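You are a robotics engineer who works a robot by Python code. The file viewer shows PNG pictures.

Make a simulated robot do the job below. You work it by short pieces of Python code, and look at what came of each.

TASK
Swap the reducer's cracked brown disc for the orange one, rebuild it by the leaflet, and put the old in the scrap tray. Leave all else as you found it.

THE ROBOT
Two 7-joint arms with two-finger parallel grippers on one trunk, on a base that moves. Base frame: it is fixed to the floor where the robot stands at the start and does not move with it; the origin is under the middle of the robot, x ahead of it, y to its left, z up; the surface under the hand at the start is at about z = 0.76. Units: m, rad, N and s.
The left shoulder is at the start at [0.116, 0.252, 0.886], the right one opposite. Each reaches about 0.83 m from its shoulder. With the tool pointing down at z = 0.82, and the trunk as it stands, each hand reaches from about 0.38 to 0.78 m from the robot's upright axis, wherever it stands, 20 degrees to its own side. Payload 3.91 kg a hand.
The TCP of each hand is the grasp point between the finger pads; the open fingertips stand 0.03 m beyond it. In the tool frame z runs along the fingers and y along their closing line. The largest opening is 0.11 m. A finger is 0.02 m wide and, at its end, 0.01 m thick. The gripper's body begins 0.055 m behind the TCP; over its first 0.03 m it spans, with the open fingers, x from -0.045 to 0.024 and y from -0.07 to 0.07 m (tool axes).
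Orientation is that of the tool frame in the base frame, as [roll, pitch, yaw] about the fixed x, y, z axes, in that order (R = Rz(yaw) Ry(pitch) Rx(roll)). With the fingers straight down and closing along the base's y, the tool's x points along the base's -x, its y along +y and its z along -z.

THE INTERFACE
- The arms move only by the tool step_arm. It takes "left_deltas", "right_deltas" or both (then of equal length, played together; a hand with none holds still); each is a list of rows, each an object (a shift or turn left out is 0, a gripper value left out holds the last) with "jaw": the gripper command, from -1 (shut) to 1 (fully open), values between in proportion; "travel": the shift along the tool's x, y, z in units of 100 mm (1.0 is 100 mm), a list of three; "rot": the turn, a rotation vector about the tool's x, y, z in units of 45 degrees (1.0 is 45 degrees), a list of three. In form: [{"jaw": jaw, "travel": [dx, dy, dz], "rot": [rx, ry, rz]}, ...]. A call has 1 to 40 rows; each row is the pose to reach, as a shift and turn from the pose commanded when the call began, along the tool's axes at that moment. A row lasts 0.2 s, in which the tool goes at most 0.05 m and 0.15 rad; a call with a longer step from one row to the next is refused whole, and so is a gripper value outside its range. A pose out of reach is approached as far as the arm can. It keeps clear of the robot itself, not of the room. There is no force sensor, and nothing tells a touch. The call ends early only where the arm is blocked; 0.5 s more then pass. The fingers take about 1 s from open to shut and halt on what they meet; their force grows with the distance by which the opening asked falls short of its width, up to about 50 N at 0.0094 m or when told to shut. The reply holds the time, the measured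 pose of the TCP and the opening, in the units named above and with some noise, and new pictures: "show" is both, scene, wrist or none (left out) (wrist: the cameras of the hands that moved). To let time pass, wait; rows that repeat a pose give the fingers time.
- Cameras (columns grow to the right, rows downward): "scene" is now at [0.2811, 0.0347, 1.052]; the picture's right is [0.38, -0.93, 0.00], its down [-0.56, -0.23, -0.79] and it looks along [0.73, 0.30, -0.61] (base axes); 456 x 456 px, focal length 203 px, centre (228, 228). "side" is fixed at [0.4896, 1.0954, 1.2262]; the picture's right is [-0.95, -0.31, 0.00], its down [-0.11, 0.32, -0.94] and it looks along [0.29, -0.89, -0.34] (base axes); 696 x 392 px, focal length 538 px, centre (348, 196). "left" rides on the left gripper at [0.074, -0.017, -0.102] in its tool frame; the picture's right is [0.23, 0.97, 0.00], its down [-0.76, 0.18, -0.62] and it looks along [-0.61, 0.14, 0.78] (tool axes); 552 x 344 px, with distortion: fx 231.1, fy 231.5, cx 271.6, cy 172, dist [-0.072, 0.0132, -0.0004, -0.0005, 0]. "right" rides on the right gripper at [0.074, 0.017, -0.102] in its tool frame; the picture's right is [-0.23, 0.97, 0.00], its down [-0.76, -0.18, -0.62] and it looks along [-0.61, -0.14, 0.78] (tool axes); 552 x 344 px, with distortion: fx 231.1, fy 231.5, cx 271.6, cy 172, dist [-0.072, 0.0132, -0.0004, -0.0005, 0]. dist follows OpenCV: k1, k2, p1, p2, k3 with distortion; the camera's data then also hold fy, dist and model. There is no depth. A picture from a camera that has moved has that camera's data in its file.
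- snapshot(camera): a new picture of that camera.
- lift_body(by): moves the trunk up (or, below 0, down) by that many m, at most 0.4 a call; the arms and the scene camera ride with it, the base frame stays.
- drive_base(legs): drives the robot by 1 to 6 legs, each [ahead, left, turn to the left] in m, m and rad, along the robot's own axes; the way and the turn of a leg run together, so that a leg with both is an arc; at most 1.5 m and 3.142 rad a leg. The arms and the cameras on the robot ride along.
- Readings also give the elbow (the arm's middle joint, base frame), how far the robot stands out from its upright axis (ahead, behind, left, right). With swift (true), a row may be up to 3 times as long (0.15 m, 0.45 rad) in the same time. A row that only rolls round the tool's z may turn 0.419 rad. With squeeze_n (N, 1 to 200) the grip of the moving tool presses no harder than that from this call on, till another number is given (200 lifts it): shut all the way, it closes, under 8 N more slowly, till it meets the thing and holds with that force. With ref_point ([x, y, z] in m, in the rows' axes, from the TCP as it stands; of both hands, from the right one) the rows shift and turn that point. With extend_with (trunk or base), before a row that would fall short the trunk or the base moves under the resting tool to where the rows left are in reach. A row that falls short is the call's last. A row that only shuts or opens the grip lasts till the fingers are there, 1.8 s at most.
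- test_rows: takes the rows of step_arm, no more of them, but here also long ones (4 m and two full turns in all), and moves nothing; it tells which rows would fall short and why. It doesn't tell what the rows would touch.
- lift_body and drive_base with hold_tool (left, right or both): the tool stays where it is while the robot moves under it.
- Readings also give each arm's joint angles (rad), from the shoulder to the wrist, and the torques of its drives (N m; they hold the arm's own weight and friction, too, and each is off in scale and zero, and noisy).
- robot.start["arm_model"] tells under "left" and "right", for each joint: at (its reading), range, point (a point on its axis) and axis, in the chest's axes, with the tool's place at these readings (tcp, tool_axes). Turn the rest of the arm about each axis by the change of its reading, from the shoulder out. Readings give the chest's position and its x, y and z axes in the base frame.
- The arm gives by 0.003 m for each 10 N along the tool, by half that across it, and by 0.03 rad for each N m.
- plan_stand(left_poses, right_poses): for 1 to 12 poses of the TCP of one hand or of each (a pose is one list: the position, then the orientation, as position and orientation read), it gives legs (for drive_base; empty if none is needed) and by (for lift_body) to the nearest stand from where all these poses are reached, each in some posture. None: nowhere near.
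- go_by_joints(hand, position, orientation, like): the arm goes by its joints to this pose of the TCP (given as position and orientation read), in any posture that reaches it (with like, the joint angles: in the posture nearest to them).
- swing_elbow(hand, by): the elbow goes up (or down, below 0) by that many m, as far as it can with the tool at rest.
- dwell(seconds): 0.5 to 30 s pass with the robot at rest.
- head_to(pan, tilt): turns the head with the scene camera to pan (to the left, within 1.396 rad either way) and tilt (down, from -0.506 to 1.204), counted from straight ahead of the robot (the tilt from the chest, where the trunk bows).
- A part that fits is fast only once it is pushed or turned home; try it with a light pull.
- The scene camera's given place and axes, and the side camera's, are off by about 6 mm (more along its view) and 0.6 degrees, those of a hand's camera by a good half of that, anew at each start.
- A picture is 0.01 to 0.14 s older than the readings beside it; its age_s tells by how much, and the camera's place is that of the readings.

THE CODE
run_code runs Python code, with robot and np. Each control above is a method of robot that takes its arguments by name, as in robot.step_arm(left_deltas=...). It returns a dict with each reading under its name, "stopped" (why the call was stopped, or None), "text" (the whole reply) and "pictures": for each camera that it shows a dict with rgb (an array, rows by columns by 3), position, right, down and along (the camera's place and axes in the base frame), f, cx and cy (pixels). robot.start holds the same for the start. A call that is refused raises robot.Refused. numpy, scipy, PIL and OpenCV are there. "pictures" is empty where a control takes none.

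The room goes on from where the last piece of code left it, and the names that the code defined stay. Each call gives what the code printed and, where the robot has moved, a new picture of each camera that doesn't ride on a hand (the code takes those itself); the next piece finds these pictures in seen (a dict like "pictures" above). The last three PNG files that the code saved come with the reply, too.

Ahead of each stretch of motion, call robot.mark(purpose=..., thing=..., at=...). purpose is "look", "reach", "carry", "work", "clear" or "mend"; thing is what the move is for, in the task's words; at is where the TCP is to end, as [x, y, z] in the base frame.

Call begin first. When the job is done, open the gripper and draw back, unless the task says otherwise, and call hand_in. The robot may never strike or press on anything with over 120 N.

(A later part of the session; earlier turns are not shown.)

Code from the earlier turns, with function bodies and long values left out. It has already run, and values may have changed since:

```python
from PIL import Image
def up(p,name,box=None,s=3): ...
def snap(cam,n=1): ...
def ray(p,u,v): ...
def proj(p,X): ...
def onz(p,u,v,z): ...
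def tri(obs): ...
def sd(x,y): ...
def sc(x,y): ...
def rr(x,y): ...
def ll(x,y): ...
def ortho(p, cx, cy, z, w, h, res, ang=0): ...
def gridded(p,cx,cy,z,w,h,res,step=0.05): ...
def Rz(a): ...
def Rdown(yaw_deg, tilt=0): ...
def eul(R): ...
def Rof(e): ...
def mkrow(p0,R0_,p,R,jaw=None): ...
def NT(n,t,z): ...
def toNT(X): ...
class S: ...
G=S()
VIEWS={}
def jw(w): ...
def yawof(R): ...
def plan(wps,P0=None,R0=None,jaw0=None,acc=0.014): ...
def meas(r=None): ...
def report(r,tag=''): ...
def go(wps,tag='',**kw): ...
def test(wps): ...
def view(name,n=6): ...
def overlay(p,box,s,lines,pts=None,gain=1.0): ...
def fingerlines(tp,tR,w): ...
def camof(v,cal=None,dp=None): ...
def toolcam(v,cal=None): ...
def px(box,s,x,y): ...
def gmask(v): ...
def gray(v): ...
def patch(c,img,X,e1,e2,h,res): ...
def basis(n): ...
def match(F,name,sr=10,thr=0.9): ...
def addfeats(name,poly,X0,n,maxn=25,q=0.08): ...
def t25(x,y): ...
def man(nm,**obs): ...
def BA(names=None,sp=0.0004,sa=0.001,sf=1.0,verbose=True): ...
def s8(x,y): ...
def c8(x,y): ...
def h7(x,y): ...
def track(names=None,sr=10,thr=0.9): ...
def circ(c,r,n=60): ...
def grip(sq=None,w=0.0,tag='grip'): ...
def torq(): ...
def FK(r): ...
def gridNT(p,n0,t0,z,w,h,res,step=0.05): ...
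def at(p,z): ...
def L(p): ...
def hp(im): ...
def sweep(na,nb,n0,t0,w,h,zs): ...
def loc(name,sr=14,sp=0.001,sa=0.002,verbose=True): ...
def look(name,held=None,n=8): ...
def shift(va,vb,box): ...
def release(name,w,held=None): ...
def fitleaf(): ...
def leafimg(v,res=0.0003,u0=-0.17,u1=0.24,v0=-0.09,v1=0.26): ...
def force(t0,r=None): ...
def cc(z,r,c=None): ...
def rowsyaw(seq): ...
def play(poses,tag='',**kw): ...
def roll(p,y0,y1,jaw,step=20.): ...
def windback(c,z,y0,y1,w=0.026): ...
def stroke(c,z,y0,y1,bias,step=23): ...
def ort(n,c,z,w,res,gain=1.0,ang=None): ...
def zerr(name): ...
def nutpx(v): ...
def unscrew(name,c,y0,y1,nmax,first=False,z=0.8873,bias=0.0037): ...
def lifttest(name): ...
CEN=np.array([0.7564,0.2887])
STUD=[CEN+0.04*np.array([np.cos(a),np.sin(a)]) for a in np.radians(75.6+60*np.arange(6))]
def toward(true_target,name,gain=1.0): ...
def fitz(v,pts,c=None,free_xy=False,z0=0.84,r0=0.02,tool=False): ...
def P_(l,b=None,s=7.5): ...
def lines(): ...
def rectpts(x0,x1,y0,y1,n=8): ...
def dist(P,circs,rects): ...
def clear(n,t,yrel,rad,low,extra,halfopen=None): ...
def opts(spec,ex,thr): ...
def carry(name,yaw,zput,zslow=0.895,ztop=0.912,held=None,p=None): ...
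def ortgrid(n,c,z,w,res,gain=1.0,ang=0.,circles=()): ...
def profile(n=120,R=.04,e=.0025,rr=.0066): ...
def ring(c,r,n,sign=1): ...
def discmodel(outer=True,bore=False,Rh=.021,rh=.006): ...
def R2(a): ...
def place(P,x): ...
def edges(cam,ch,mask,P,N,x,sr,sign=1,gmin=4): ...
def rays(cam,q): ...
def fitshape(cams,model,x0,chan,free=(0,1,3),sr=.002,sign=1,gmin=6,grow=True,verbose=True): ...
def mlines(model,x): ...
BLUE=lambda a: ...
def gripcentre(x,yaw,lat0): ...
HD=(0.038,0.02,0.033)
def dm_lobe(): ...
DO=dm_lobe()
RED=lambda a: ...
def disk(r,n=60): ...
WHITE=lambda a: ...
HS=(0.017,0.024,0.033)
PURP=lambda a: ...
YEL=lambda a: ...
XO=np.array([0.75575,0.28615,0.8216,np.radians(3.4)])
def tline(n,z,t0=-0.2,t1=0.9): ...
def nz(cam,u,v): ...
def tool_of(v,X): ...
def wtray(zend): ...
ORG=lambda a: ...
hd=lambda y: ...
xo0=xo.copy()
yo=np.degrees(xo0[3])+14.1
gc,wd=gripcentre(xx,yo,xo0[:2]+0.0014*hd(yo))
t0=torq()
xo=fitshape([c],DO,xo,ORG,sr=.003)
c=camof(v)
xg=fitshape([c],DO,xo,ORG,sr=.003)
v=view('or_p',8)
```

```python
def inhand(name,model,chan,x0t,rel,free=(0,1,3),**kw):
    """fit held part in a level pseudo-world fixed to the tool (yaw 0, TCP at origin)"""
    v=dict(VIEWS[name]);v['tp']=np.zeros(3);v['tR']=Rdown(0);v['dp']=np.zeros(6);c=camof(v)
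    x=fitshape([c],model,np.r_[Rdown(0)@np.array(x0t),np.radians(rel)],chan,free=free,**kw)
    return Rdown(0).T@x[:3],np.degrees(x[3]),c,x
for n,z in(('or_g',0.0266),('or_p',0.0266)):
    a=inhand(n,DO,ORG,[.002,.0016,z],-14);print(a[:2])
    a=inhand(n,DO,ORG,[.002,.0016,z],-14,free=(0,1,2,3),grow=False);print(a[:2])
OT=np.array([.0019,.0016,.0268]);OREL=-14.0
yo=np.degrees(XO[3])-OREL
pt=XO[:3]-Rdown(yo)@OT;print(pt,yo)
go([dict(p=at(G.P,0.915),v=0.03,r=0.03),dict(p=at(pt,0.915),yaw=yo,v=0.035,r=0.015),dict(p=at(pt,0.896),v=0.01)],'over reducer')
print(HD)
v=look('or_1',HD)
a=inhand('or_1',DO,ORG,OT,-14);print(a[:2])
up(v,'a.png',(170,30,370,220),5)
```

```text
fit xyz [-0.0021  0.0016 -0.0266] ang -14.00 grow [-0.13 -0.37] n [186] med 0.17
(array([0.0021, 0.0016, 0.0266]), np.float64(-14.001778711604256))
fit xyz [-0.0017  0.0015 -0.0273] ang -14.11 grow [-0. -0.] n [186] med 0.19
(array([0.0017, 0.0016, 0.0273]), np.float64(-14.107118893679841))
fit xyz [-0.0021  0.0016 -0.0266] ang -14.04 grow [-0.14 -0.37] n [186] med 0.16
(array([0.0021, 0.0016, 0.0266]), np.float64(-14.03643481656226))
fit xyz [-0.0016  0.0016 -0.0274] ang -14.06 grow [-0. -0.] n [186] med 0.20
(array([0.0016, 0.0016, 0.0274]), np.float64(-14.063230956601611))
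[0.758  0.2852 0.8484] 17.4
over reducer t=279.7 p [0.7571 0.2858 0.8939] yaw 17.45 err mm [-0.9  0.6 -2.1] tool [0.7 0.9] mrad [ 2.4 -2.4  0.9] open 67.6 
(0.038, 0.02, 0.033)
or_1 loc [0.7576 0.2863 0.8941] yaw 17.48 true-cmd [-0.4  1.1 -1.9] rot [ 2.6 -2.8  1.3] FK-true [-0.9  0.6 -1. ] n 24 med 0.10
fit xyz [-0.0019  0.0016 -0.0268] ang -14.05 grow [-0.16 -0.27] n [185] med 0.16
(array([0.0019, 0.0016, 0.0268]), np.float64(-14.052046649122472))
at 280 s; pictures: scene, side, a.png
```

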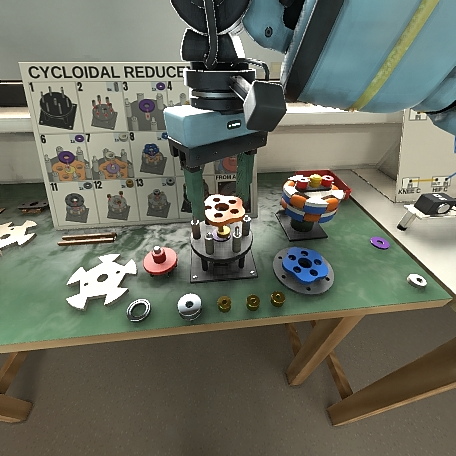

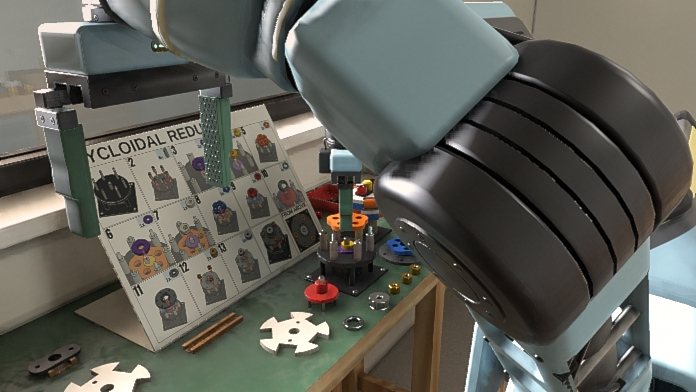

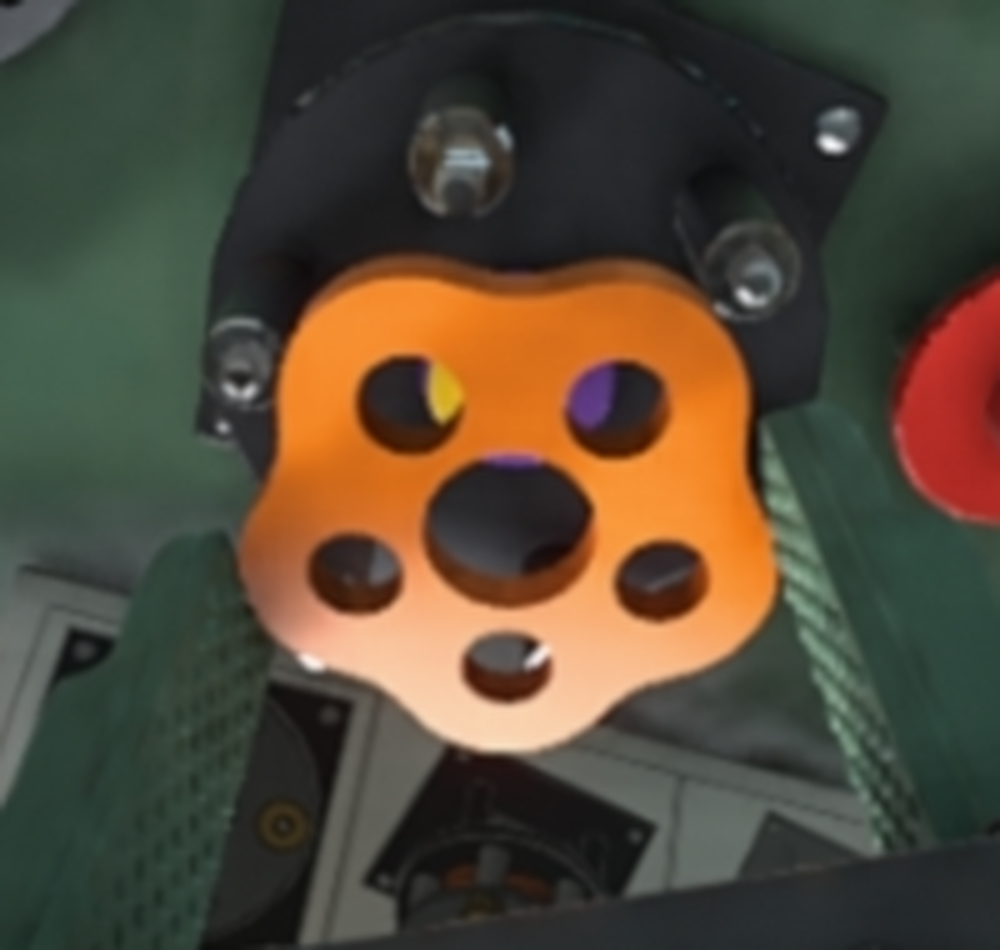

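```python
def partpos(name,t): c=camof(VIEWS[name]);return c['tp2']+c['tR2']@t
def oerr(name,off=0.008):
    e=partpos(name,OT+[0,0,off])-XO[:3];c=camof(VIEWS[name]);print(' err xy',np.round(e[:2]*1000,2),'bottom z %.4f'%(e[2]+XO[2]),'dang %.2f'%(yawof(c['tR2'])+OREL-np.degrees(XO[3])));return e
e=oerr('or_1')
robot.mark(purpose='carry',thing='orange disc',at=L(pt))
p=G.P-np.r_[e[:2],0];p[2]=0.8815
go([dict(p=p,v=0.005)],'lower')
v=look('or_2',HD);e=oerr('or_2');t0=torq()
c=camof(v);YC=CEN[:2]+np.array([-.00066,-.00255])
Image.fromarray(overlay(c,(190,50,350,200),6,[cc(0.8216,0.011,YC)]+[cc(0.8425,0.0062,s[:2]) for s in STUD])).save('a.png')
```

```text
err xy [-0.35  1.23] bottom z 0.8593 dang 0.08
lower t=280.7 p [0.7591 0.2832 0.88  ] yaw 17.45 err mm [ 0.7 -0.8 -1.5] tool [-0.4 -0.9] mrad [ 2.4 -2.4  0.9] open 67.6 
or_2 loc [0.7576 0.284  0.8801] yaw 17.46 true-cmd [-0.8  0.  -1.4] rot [ 2.9 -2.   1.1] FK-true [-0.5  0.2 -0.7] n 26 med 0.10
 err xy [-0.34 -1.08] bottom z 0.8453 dang 0.06
at 281 s; pictures: scene, side, a.png
```

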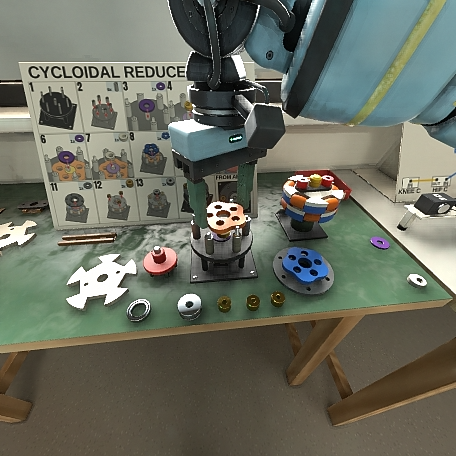

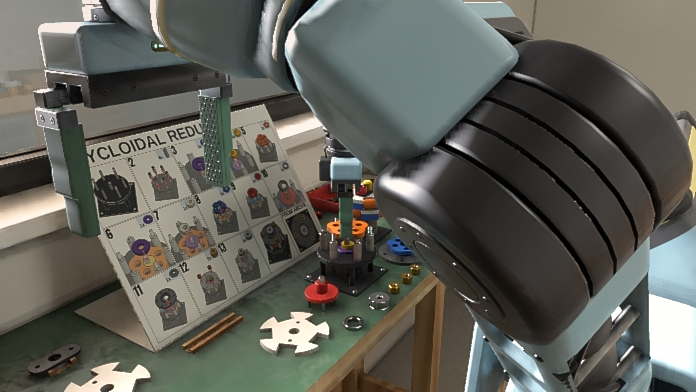

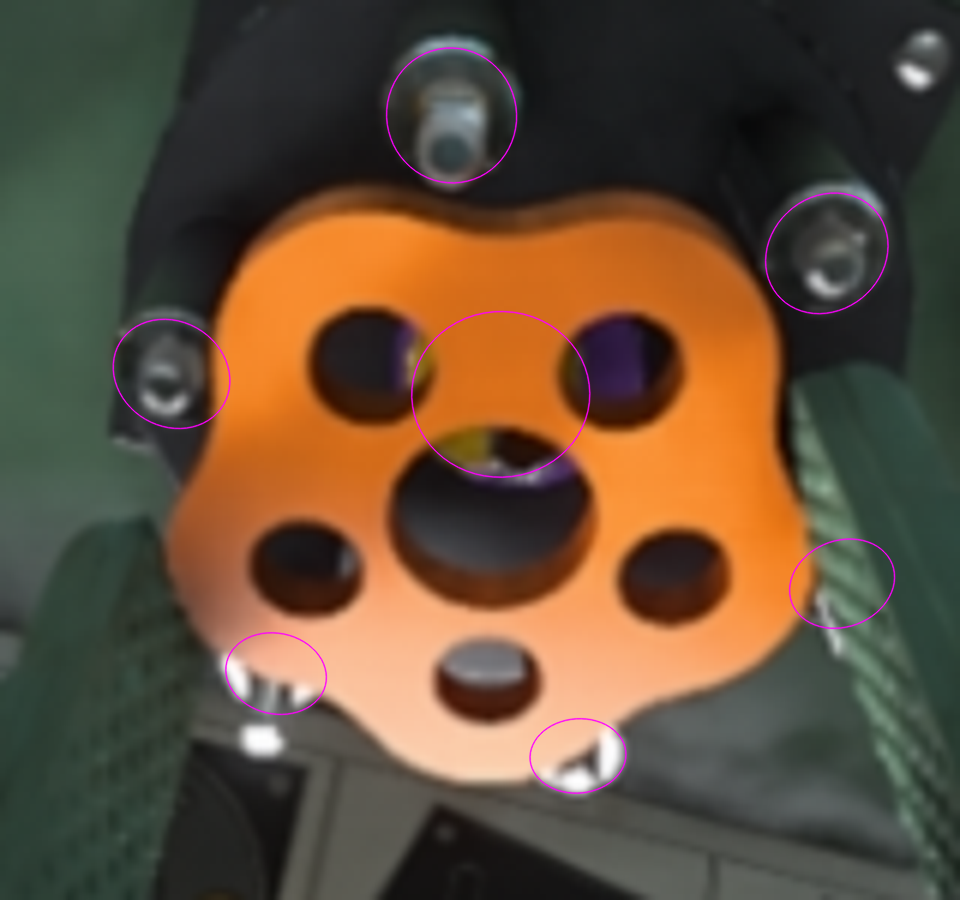

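```python
p=G.P-np.r_[e[:2]*0.6,0.0015]
go([dict(p=p,v=0.003)],'lower')
v=look('or_3',HD);e=oerr('or_3');print(force(t0))
```

```text
lower t=281.1 p [0.758  0.2849 0.8801] yaw 17.45 err mm [-0.6  0.3  0.1] tool [0.5 0.5] mrad [ 2.4 -2.4  0.9] open 67.6 
or_3 loc [0.7579 0.285  0.8798] yaw 17.46 true-cmd [-0.7  0.4 -0.2] rot [ 2.7 -2.5  1.1] FK-true [-0.5 -0.1 -0.4] n 25 med 0.10
 err xy [-0.06 -0.13] bottom z 0.8450 dang 0.06
[0.1 0.1 1.1]
at 281 s; pictures: scene, side
```

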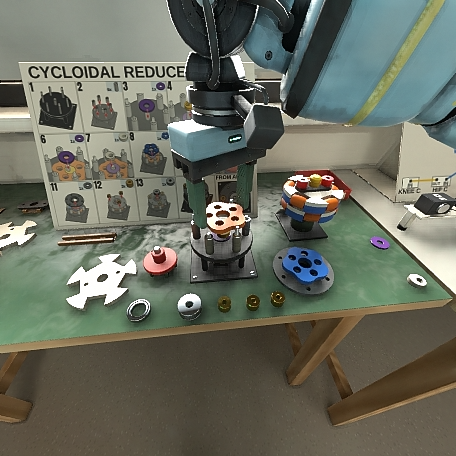

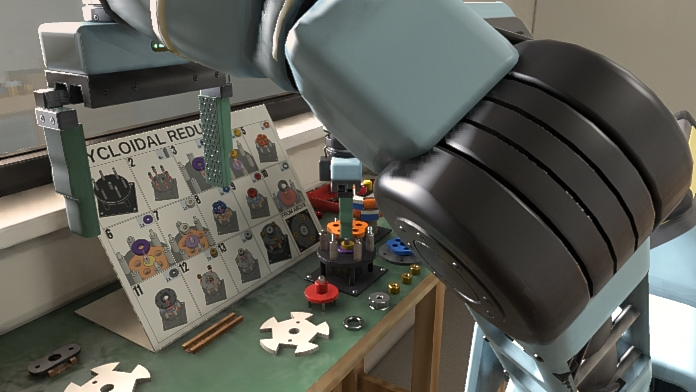

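```python
HB5=[(245,95,265,118),(282,96,305,120),(232,133,252,155),(292,135,314,157),(260,155,283,173)]
def okhand(ref,v,boxes):
    s=np.array([shift(VIEWS[ref],v,b) for b in boxes]);print(' in-hand',s[:,:2].tolist());return np.abs(s[:,:2]).max()
go([dict(p=G.P-[0,0,0.0055],v=0.0015)],'in')
v=look('or_4',HD);e=oerr('or_4');f=force(t0);print(f);d=okhand('or_3',v,HB5)
if d<0.8 and abs(f[2])<4:
    p=G.P-np.r_[e[:2]*0.5,e[2]+XO[2]-0.8240]
    go([dict(p=p,v=0.003)],'in')
    v=look('or_5',HD);e=oerr('or_5');print(force(t0));d=okhand('or_3',v,HB5)
c=camof(v)
Image.fromarray(overlay(c,(190,50,350,200),6,[cc(0.8216,0.011,YC)])).save('a.png')
```

```text
in t=282.2 p [0.7581 0.2846 0.8726] yaw 17.45 err mm [-0.5 -0.  -1.9] tool [0.5 0.1] mrad [ 2.4 -2.4  0.9] open 67.6 
or_4 loc [0.7581 0.285  0.8731] yaw 17.48 true-cmd [-0.5  0.4 -1.4] rot [ 2.6 -2.4  1.3] FK-true [-0.6  0.3 -0.2] n 24 med 0.11
 err xy [ 0.1  -0.14] bottom z 0.8383 dang 0.08
[-0.4 -0.2  0.8]
 in-hand [[0.0, 0.0], [0.0, 0.0], [0.0, 0.0], [0.0, 0.0], [0.0, 0.0]]
in t=283.5 p [0.7591 0.2852 0.8607] yaw 17.45 err mm [0.6 0.5 0.5] tool [-0.7  0.3] mrad [ 2.4 -2.4  0.9] open 67.6 
or_5 loc [0.7583 0.2852 0.8594] yaw 17.47 true-cmd [-0.2  0.5 -0.8] rot [ 1.5 -2.2  1.3] FK-true [-1.   0.7 -1.2] n 24 med 0.12
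 err xy [0.36 0.06] bottom z 0.8246 dang 0.07
[-0.5  0.3  1.2]
 in-hand [[0.25, 0.0], [-0.125, 0.0], [0.0, 0.25], [0.0, 0.0], [0.0, 0.0]]
at 284 s; pictures: scene, side, a.png
```

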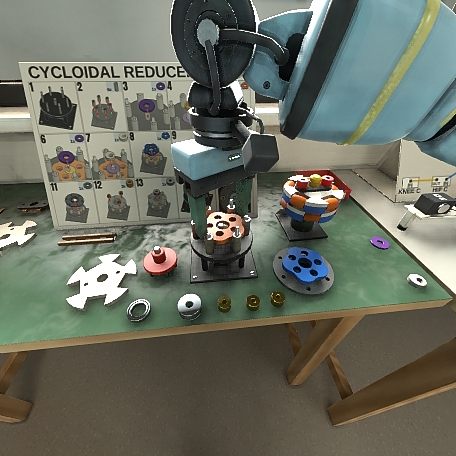

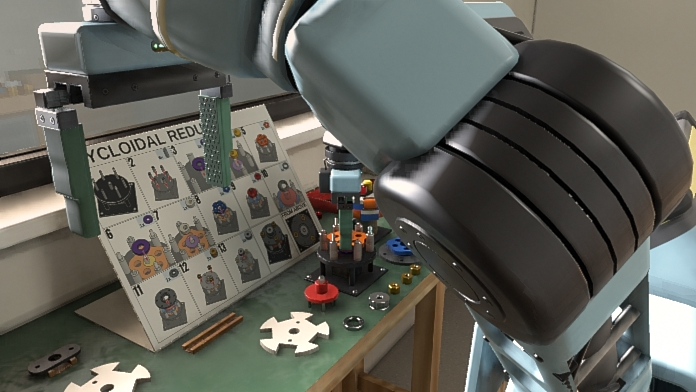

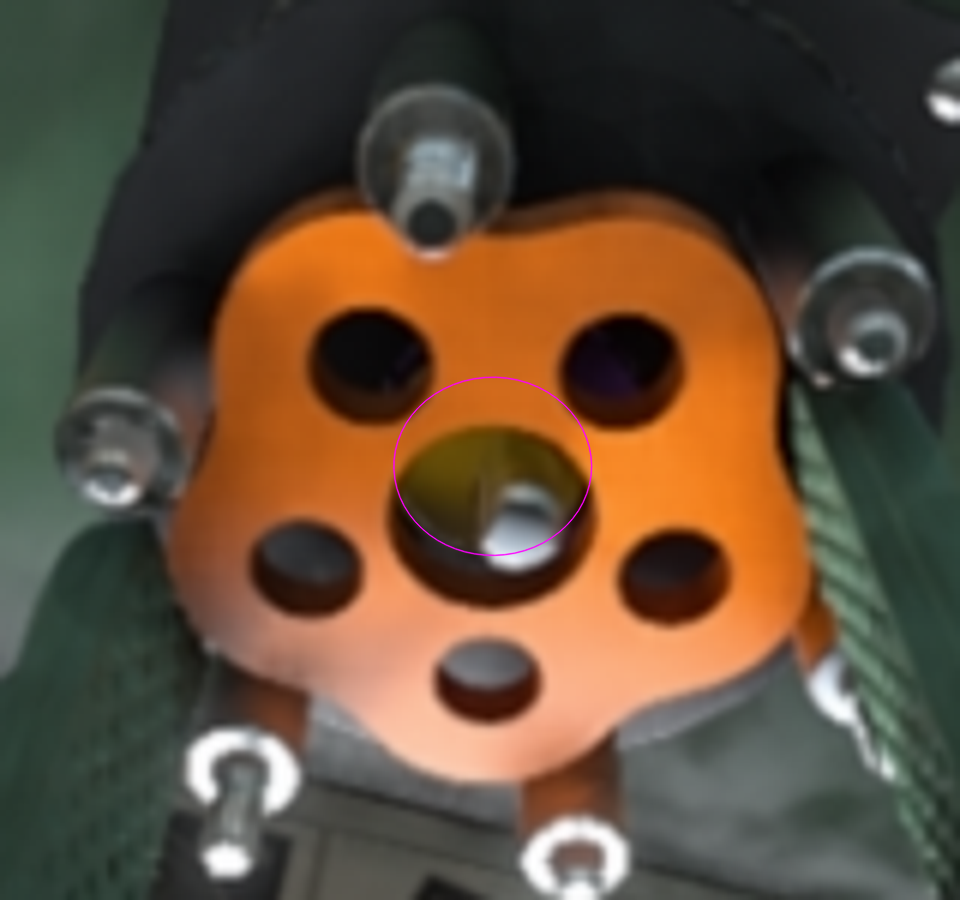

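```python
p=G.P-np.r_[e[:2]*0.6,0.0062]
go([dict(p=p,v=0.0015)],'in')
v=look('or_6',HD);e=oerr('or_6');f=force(t0);print(f);d=okhand('or_3',v,HB5)
if d<0.8 and abs(f[2])<4:
    p=G.P-np.r_[e[:2]*0.3,e[2]+XO[2]-0.8132]
    go([dict(p=p,v=0.002)],'seat')
    v=look('or_7',HD);e=oerr('or_7');print(force(t0));d=okhand('or_3',v,HB5)
c=camof(v)
Image.fromarray(overlay(c,(190,50,350,200),6,[cc(0.8216,0.011,YC)])).save('a.png')
```

```text
in t=284.8 p [0.7592 0.2858 0.8544] yaw 17.45 err mm [0.9 1.2 0.4] tool [-1.2  0.8] mrad [ 2.7 -3.3  0.9] open 67.6 
or_6 loc [0.7586 0.2854 0.8549] yaw 17.49 true-cmd [0.3 0.7 0.9] rot [ 2.7 -3.5  1.5] FK-true [-1.2  0.1  0.4] n 24 med 0.12
 err xy [0.72 0.29] bottom z 0.8201 dang 0.09
[-1.9  0.4 -2.5]
 in-hand [[0.125, 2.125], [0.375, 1.875], [0.0, 0.5], [0.0, 0.125], [-0.125, -1.125]]
at 285 s; pictures: scene, side, a.png
```

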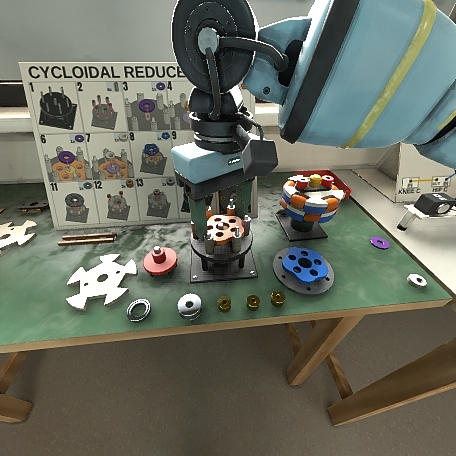

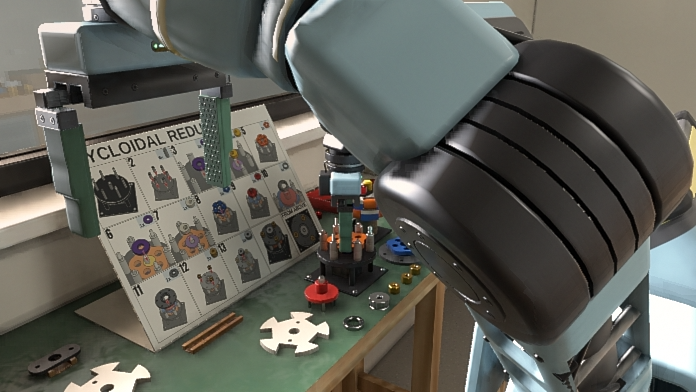

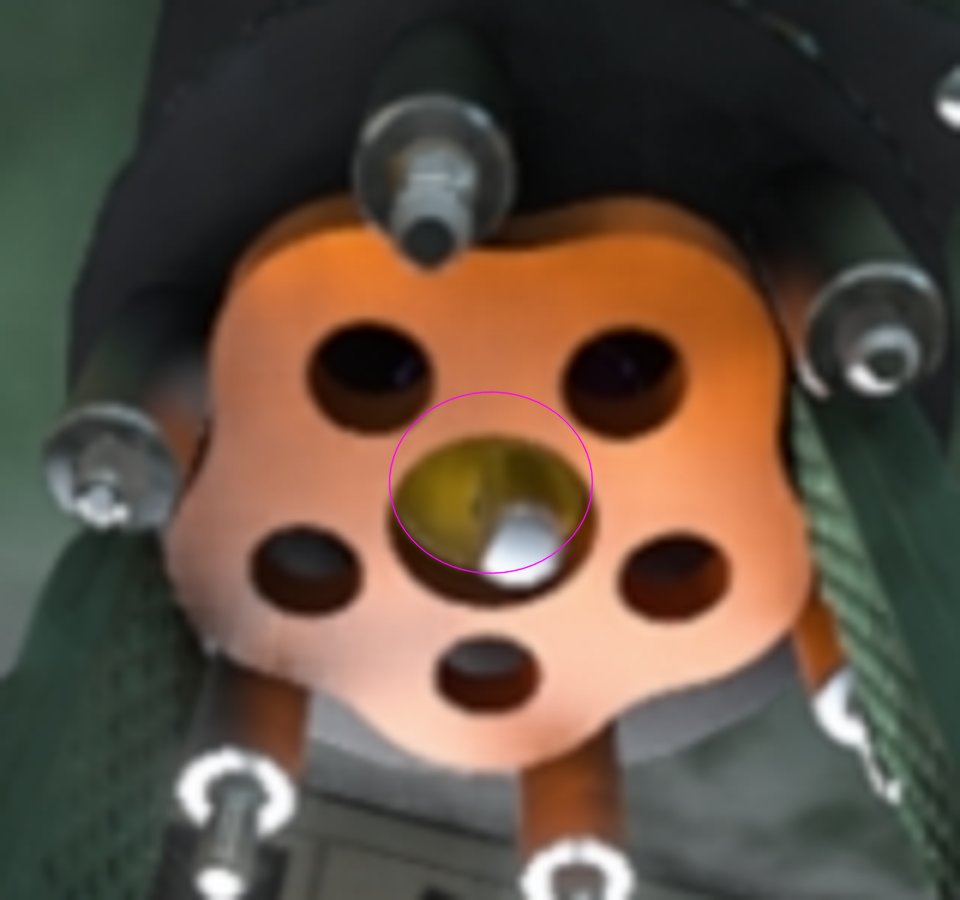

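```python
robot.mark(purpose='work',thing='orange disc',at=L(pt))
go([dict(p=G.P+[-0.0010,-0.0004,0],v=0.001)],'shift')
v=look('or_7',HD);e=oerr('or_7');print(force(t0));d=okhand('or_3',v,HB5)
c=camof(v)
Image.fromarray(overlay(c,(190,50,350,200),6,[cc(0.8216,0.011,YC)])).save('a.png')
```

```text
shift t=285.4 p [0.7577 0.2858 0.8531] yaw 17.45 err mm [ 0.4  1.6 -0.9] tool [-0.8  1.4] mrad [ 2.4 -2.4  0.9] open 67.6 
or_7 loc [0.7577 0.2854 0.8529] yaw 17.50 true-cmd [ 0.4  1.1 -1.1] rot [ 1.7 -2.8  1.8] FK-true [-1.   0.1 -0.6] n 23 med 0.10
 err xy [-0.22  0.25] bottom z 0.8181 dang 0.10
[-1.5  0.7  0.8]
 in-hand [[0.0, 2.875], [0.5, 2.5], [0.0, 0.75], [0.0, 0.125], [-0.25, -1.5]]
at 285 s; pictures: scene, side, a.png
```

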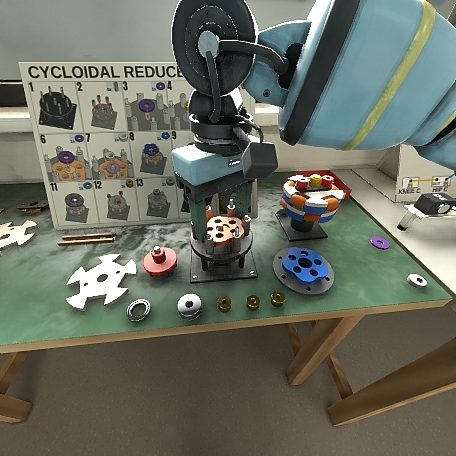

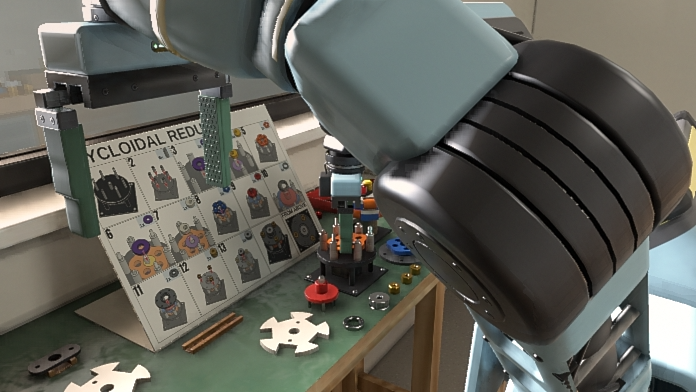

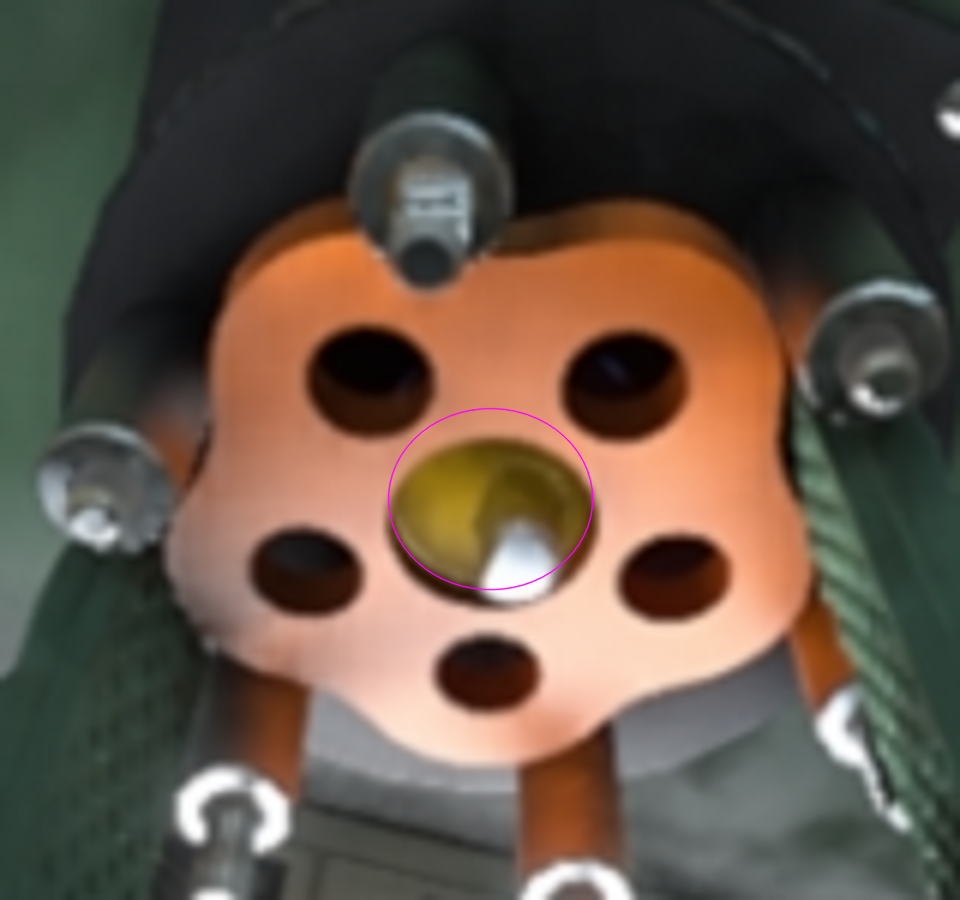

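```python
go([dict(p=G.P+[0.0001,-0.0002,-0.003],v=0.001)],'seat')
v=look('or_8',HD);e=oerr('or_8');f=force(t0);print(f);d=okhand('or_3',v,HB5)
if abs(f[2])<5:
    go([dict(p=G.P-[0,0,e[2]+XO[2]-0.8136+0.0008],v=0.001)],'seat')
    v=look('or_9',HD);e=oerr('or_9');f=force(t0);print(f);d=okhand('or_3',v,HB5)
c=camof(v)
Image.fromarray(overlay(c,(190,50,350,200),6,mlines(DO,XO))).save('a.png')
```

```text
seat t=286.5 p [0.7575 0.2832 0.8503] yaw 17.45 err mm [ 0.1 -0.8 -0.7] tool [ 0.2 -0.8] mrad [ 3.7 -3.   0.9] open 67.6 
or_8 loc [0.7575 0.2846 0.8511] yaw 17.49 true-cmd [0.  0.6 0. ] rot [ 4.4 -3.8  1.6] FK-true [-1.2  0.6 -0.9] n 23 med 0.08
 err xy [-0.46 -0.42] bottom z 0.8163 dang 0.09
[-2.6 -1.9 -0.4]
 in-hand [[-0.25, 3.0], [0.5, 2.5], [0.125, 0.625], [0.0, 0.125], [-0.25, -1.625]]
seat t=287.5 p [0.7568 0.2845 0.8488] yaw 17.57 err mm [-0.6  0.5  1.2] tool [0.5 0.6] mrad [ 4.  -4.   2.9] open 67.6 
or_9 loc [0.7569 0.2844 0.8489] yaw 17.53 true-cmd [-0.5  0.4  1.3] rot [ 4.5 -4.6  2.3] FK-true [-1.1  0.6 -0.7] n 23 med 0.12
 err xy [-0.96 -0.59] bottom z 0.8141 dang 0.13
[-2.2 -2.3 -1.9]
 in-hand [[-0.25, 0.75], [0.25, 1.0], [0.0, 0.125], [0.0, 0.25], [-0.25, -0.375]]
at 288 s; pictures: scene, side, a.png
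```

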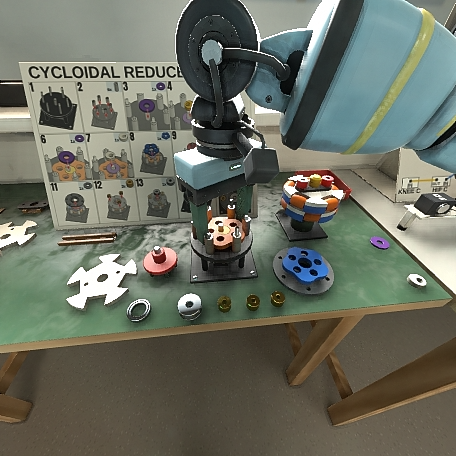

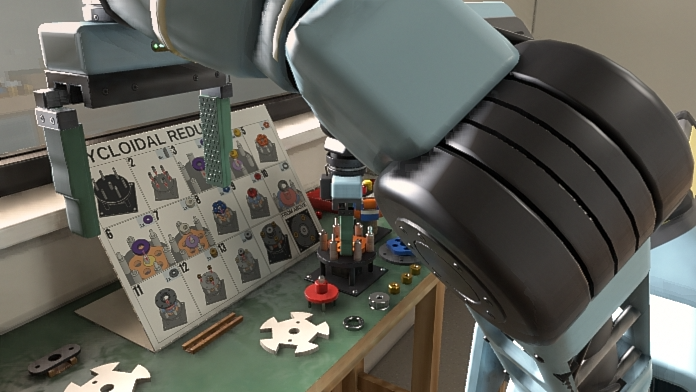

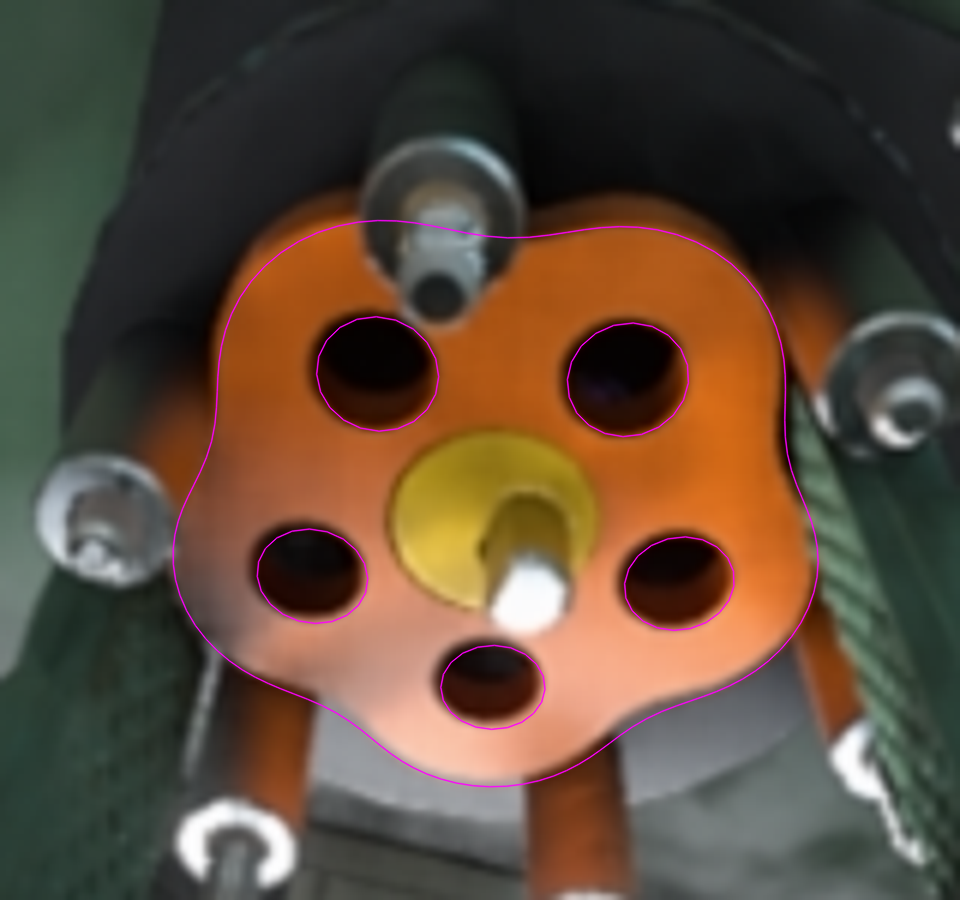

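```python
go([dict(p=G.P+[0.0006,0.0004,-0.0004],v=0.001)],'seat')
v=look('or_10',HD);e=oerr('or_10');print(force(t0));d=okhand('or_3',v,HB5)
robot.mark(purpose='clear',thing='orange disc',at=L(at(G.P,0.90)))
grip(None,0.077,'release')
v=look('or_r',HD);c=camof(v)
XO2=fitshape([c],DO,XO,ORG,sr=.002);print((XO2-XO)[:3]*1000)
Image.fromarray(overlay(c,(190,50,350,200),6,mlines(DO,XO2))).save('a.png')
```

```text
seat t=287.8 p [0.7567 0.2845 0.8487] yaw 17.45 err mm [-1.3  0.1  1.5] tool [1.3 0.4] mrad [ 4.6 -2.7  0.9] open 67.6 
or_10 loc [0.7568 0.2844 0.8486] yaw 17.48 true-cmd [-1.2 -0.   1.4] rot [ 4.6 -3.8  1.4] FK-true [-0.7  0.5 -0.5] n 23 med 0.12
 err xy [-1.07 -0.61] bottom z 0.8138 dang 0.08
[-0.5 -0.8 -3.9]
 in-hand [[-0.375, 0.5], [0.25, 0.875], [0.0, 0.125], [0.0, 0.25], [-0.25, -0.25]]
release t=288.4 p [0.7567 0.2839 0.8457] yaw 17.57 err mm [-1.3 -0.5 -1.5] tool [ 1.4 -0.1] mrad [-7.2  0.9  2.9] open 76.3 
or_r loc [0.757  0.2846 0.8463] yaw 17.51 true-cmd [-1.   0.2 -0.9] rot [-6.2 -0.4  1.9] FK-true [-1.1  0.3 -0.5] n 21 med 0.13
fit xyz [0.7552 0.2858 0.8216] ang 2.90 grow [-0.12 -0.18] n [194] med 0.12
[-0.5771 -0.3981  0.    ]
at 288 s; pictures: scene, side, a.png
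```

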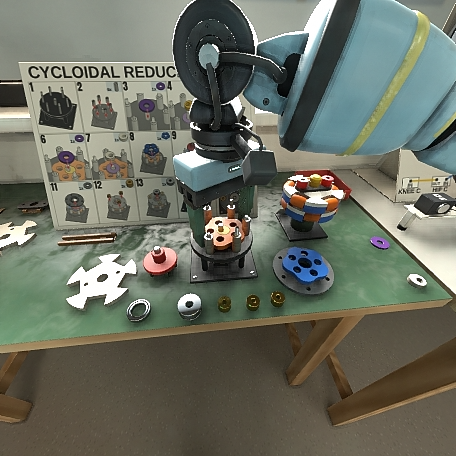

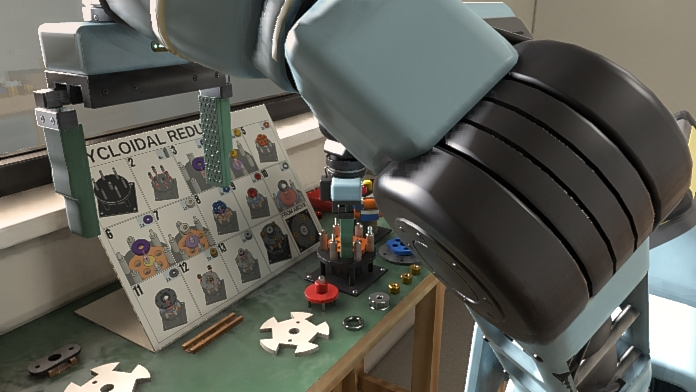

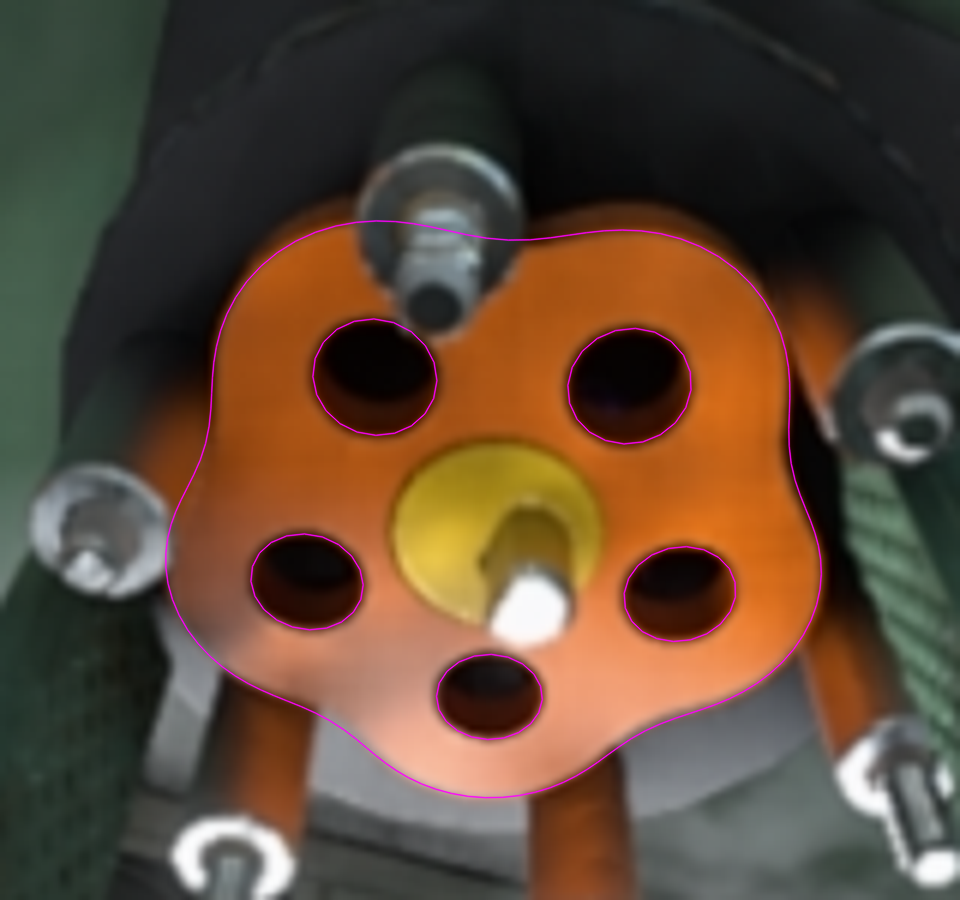

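```python
robot.mark(purpose='clear',thing='orange disc',at=L(at(G.P,0.90)))
go([dict(p=at(G.P+[0.0008,0.0005,0],0.880),v=0.008),dict(p=at(G.P+[0.0008,0.0005,0],0.895),v=0.012)],'up',squeeze_n=30)
v=look('or_u');c=camof(v)
XO2=fitshape([c],DO,XO2,ORG,sr=.002);print((XO2-XO)[:3]*1000)
Image.fromarray(np.hstack([overlay(camof(VIEWS[n]),(215,40,335,150),6,[]) for n in('or_u','br_h')])).save('b.png')
ps_=np.array([0.678,-0.006,0.7905])
robot.mark(purpose='reach',thing='purple spacer',at=L(ps_))
go([dict(p=at(G.P,0.914),v=0.02,r=0.015),dict(p=at(ps_,0.914),yaw=-39,w=0.044,r=0.03),dict(p=at(ps_,0.806),v=0.03)],'to spacer')
v=view('sp2_h',8);c=camof(v)
xs=fitshape([c],disk(0.016),np.r_[ps_[:2],0.7638,0],PURP,free=(0,1),sr=.003,grow=False);print(tool_of(v,xs))
Image.fromarray(overlay(c,(190,50,350,200),5,mlines(disk(0.016),xs))).save('a.png')
```

```text
up t=290.2 p [0.7592 0.2851 0.8946] yaw 17.57 err mm [ 0.4  0.2 -0.4] tool [-0.4  0. ] mrad [-5.   0.5  2.9] open 76.3 
or_u loc [0.7587 0.2856 0.8949] yaw 17.53 true-cmd [-0.1  0.6 -0.1] rot [-4.8  0.2  2.2] FK-true [-1.1 -0.5 -0.7] n 32 med 0.13
fit xyz [0.7552 0.2854 0.8216] ang 2.83 grow [-0.06  0.01] n [215] med 0.16
[-0.5859 -0.7378  0.    ]
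to spacer t=293.5 p [ 0.6788 -0.0073  0.806 ] yaw -39.05 err mm [ 0.8 -1.3  0. ] tool [-1.4 -0.5] mrad [-1.1 -0.4 -0.9] open 43.8 
fit xyz [ 0.6785 -0.0081  0.7638] ang 0.00 grow [-0.  0.] n [60] med 0.23
[-0.0002 -0.0008  0.0422]
at 293 s; pictures: scene, side, b.png, a.png
```

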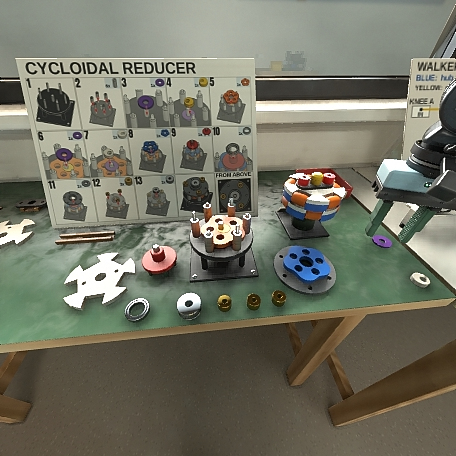

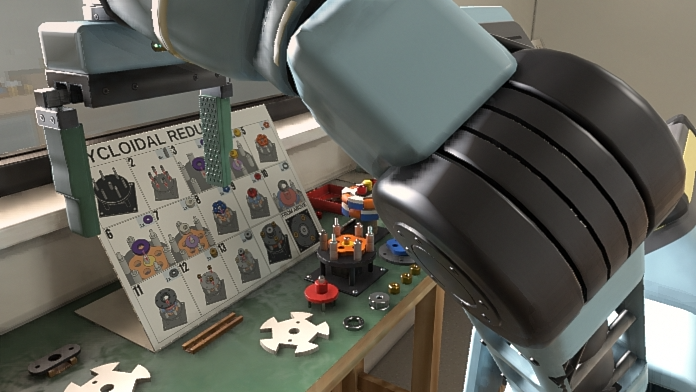

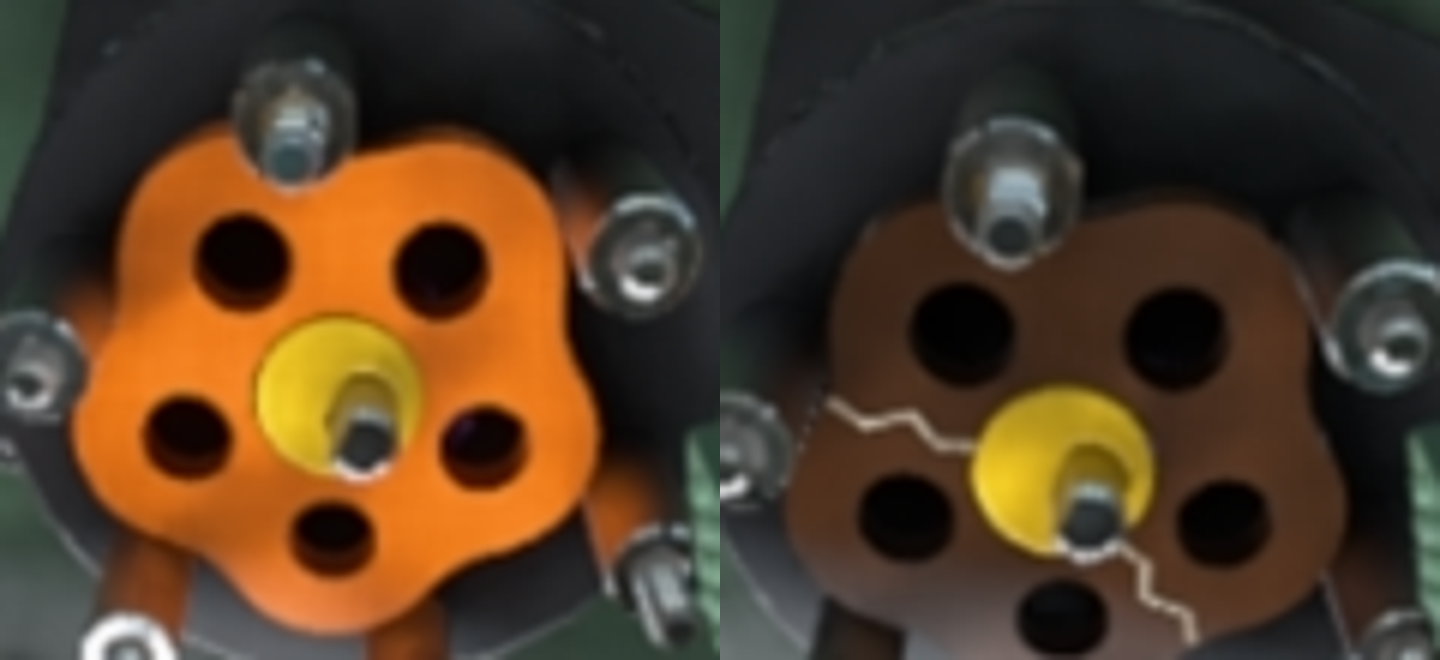

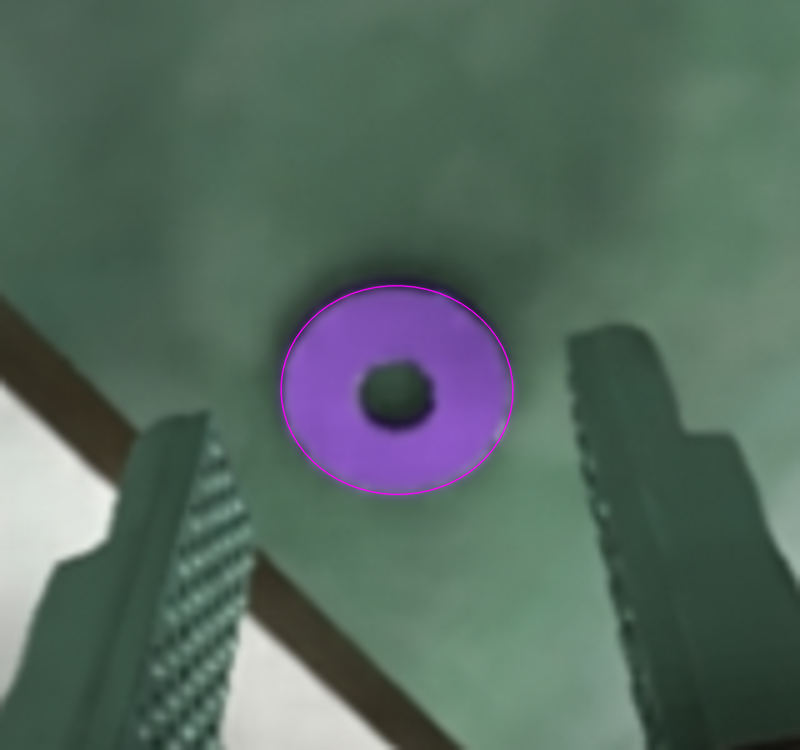

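```python
go([dict(p=at(G.P+Rdown(-39)@[0,-0.0004,0],0.7903),v=0.006)],'down')
grip(18);v=view('sp2_g',8)
for n in('sp_g','sp_p','spacer_d','sp2_g'):
    a=inhand(n,disk(0.016),PURP,[0,0,0.0262],0,free=(0,1),grow=False,verbose=False);print(n,a[0],VIEWS[n]['tp'][2])
print(camof(VIEWS['sp_g'])['tp2'],partpos('sp_g',inhand('sp_g',disk(0.016),PURP,[0,0,0.0262],0,free=(0,1),grow=False,verbose=False)[0]),CEN)
pt=np.array([CEN[0],CEN[1],0.852])
robot.mark(purpose='carry',thing='purple spacer',at=L(pt))
go([dict(p=at(G.P,0.80),v=0.01),dict(p=at(G.P,0.914),v=0.035,r=0.03),dict(p=at(pt,0.914),yaw=15.4,r=0.02),dict(p=at(pt,0.885),v=0.02),dict(p=at(pt,0.871),v=0.008)],'over shaft')
v=look('sp2_1',HS)
a=inhand('sp2_1',disk(0.016),PURP,[0,0,0.0262],0,free=(0,1),grow=False);print(a[0],partpos('sp2_1',a[0]))
Image.fromarray(np.hstack([overlay(camof(VIEWS[n]),(225,80,315,170),7,[]) for n in('sp2_1','sp_p')])).save('a.png');print(camof(VIEWS['sp_p'])['tp2'])
```

```text
down t=294.3 p [ 0.6782 -0.0066  0.791 ] yaw -39.05 err mm [ 0.5 -0.3  0.7] tool [-0.5  0.1] mrad [-1.1 -0.4 -0.9] open 43.8 
grip t=295.9 p [ 0.6781 -0.0066  0.7911] yaw -39.05 err mm [ 0.4 -0.3  0.8] tool [-0.5 -0. ] mrad [-1.1 -0.4 -0.9] open 31.2 
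sp_g [ 0.0003 -0.0007  0.0262] 0.852
sp_p [0.0005 0.     0.0262] 0.8665
spacer_d [0.0002 0.0002 0.0262] 0.79
sp2_g [0.     0.0004 0.0262] 0.7911
[0.7562 0.2891 0.852 ] [0.7561 0.2885 0.8258] [0.7564 0.2887]
over shaft t=299.6 p [0.756  0.291  0.8688] yaw 15.22 err mm [-0.4  2.3 -2.2] tool [-0.2  2.3] mrad [-2.2  6.6 -3.2] open 31.2 
sp2_1 loc [0.7566 0.291  0.8692] yaw 15.21 true-cmd [ 0.2  2.3 -1.8] rot [-2.1  5.6 -3.3] FK-true [-1.4 -0.3 -0.2] n 26 med 0.09
fit xyz [-0.0002 -0.0001 -0.0262] ang 0.00 grow [-0.  0.] n [30] med 0.20
[ 0.0002 -0.0001  0.0262] [0.7562 0.2908 0.843 ]
[0.7547 0.2911 0.8674]
at 300 s; pictures: scene, side, a.png
```

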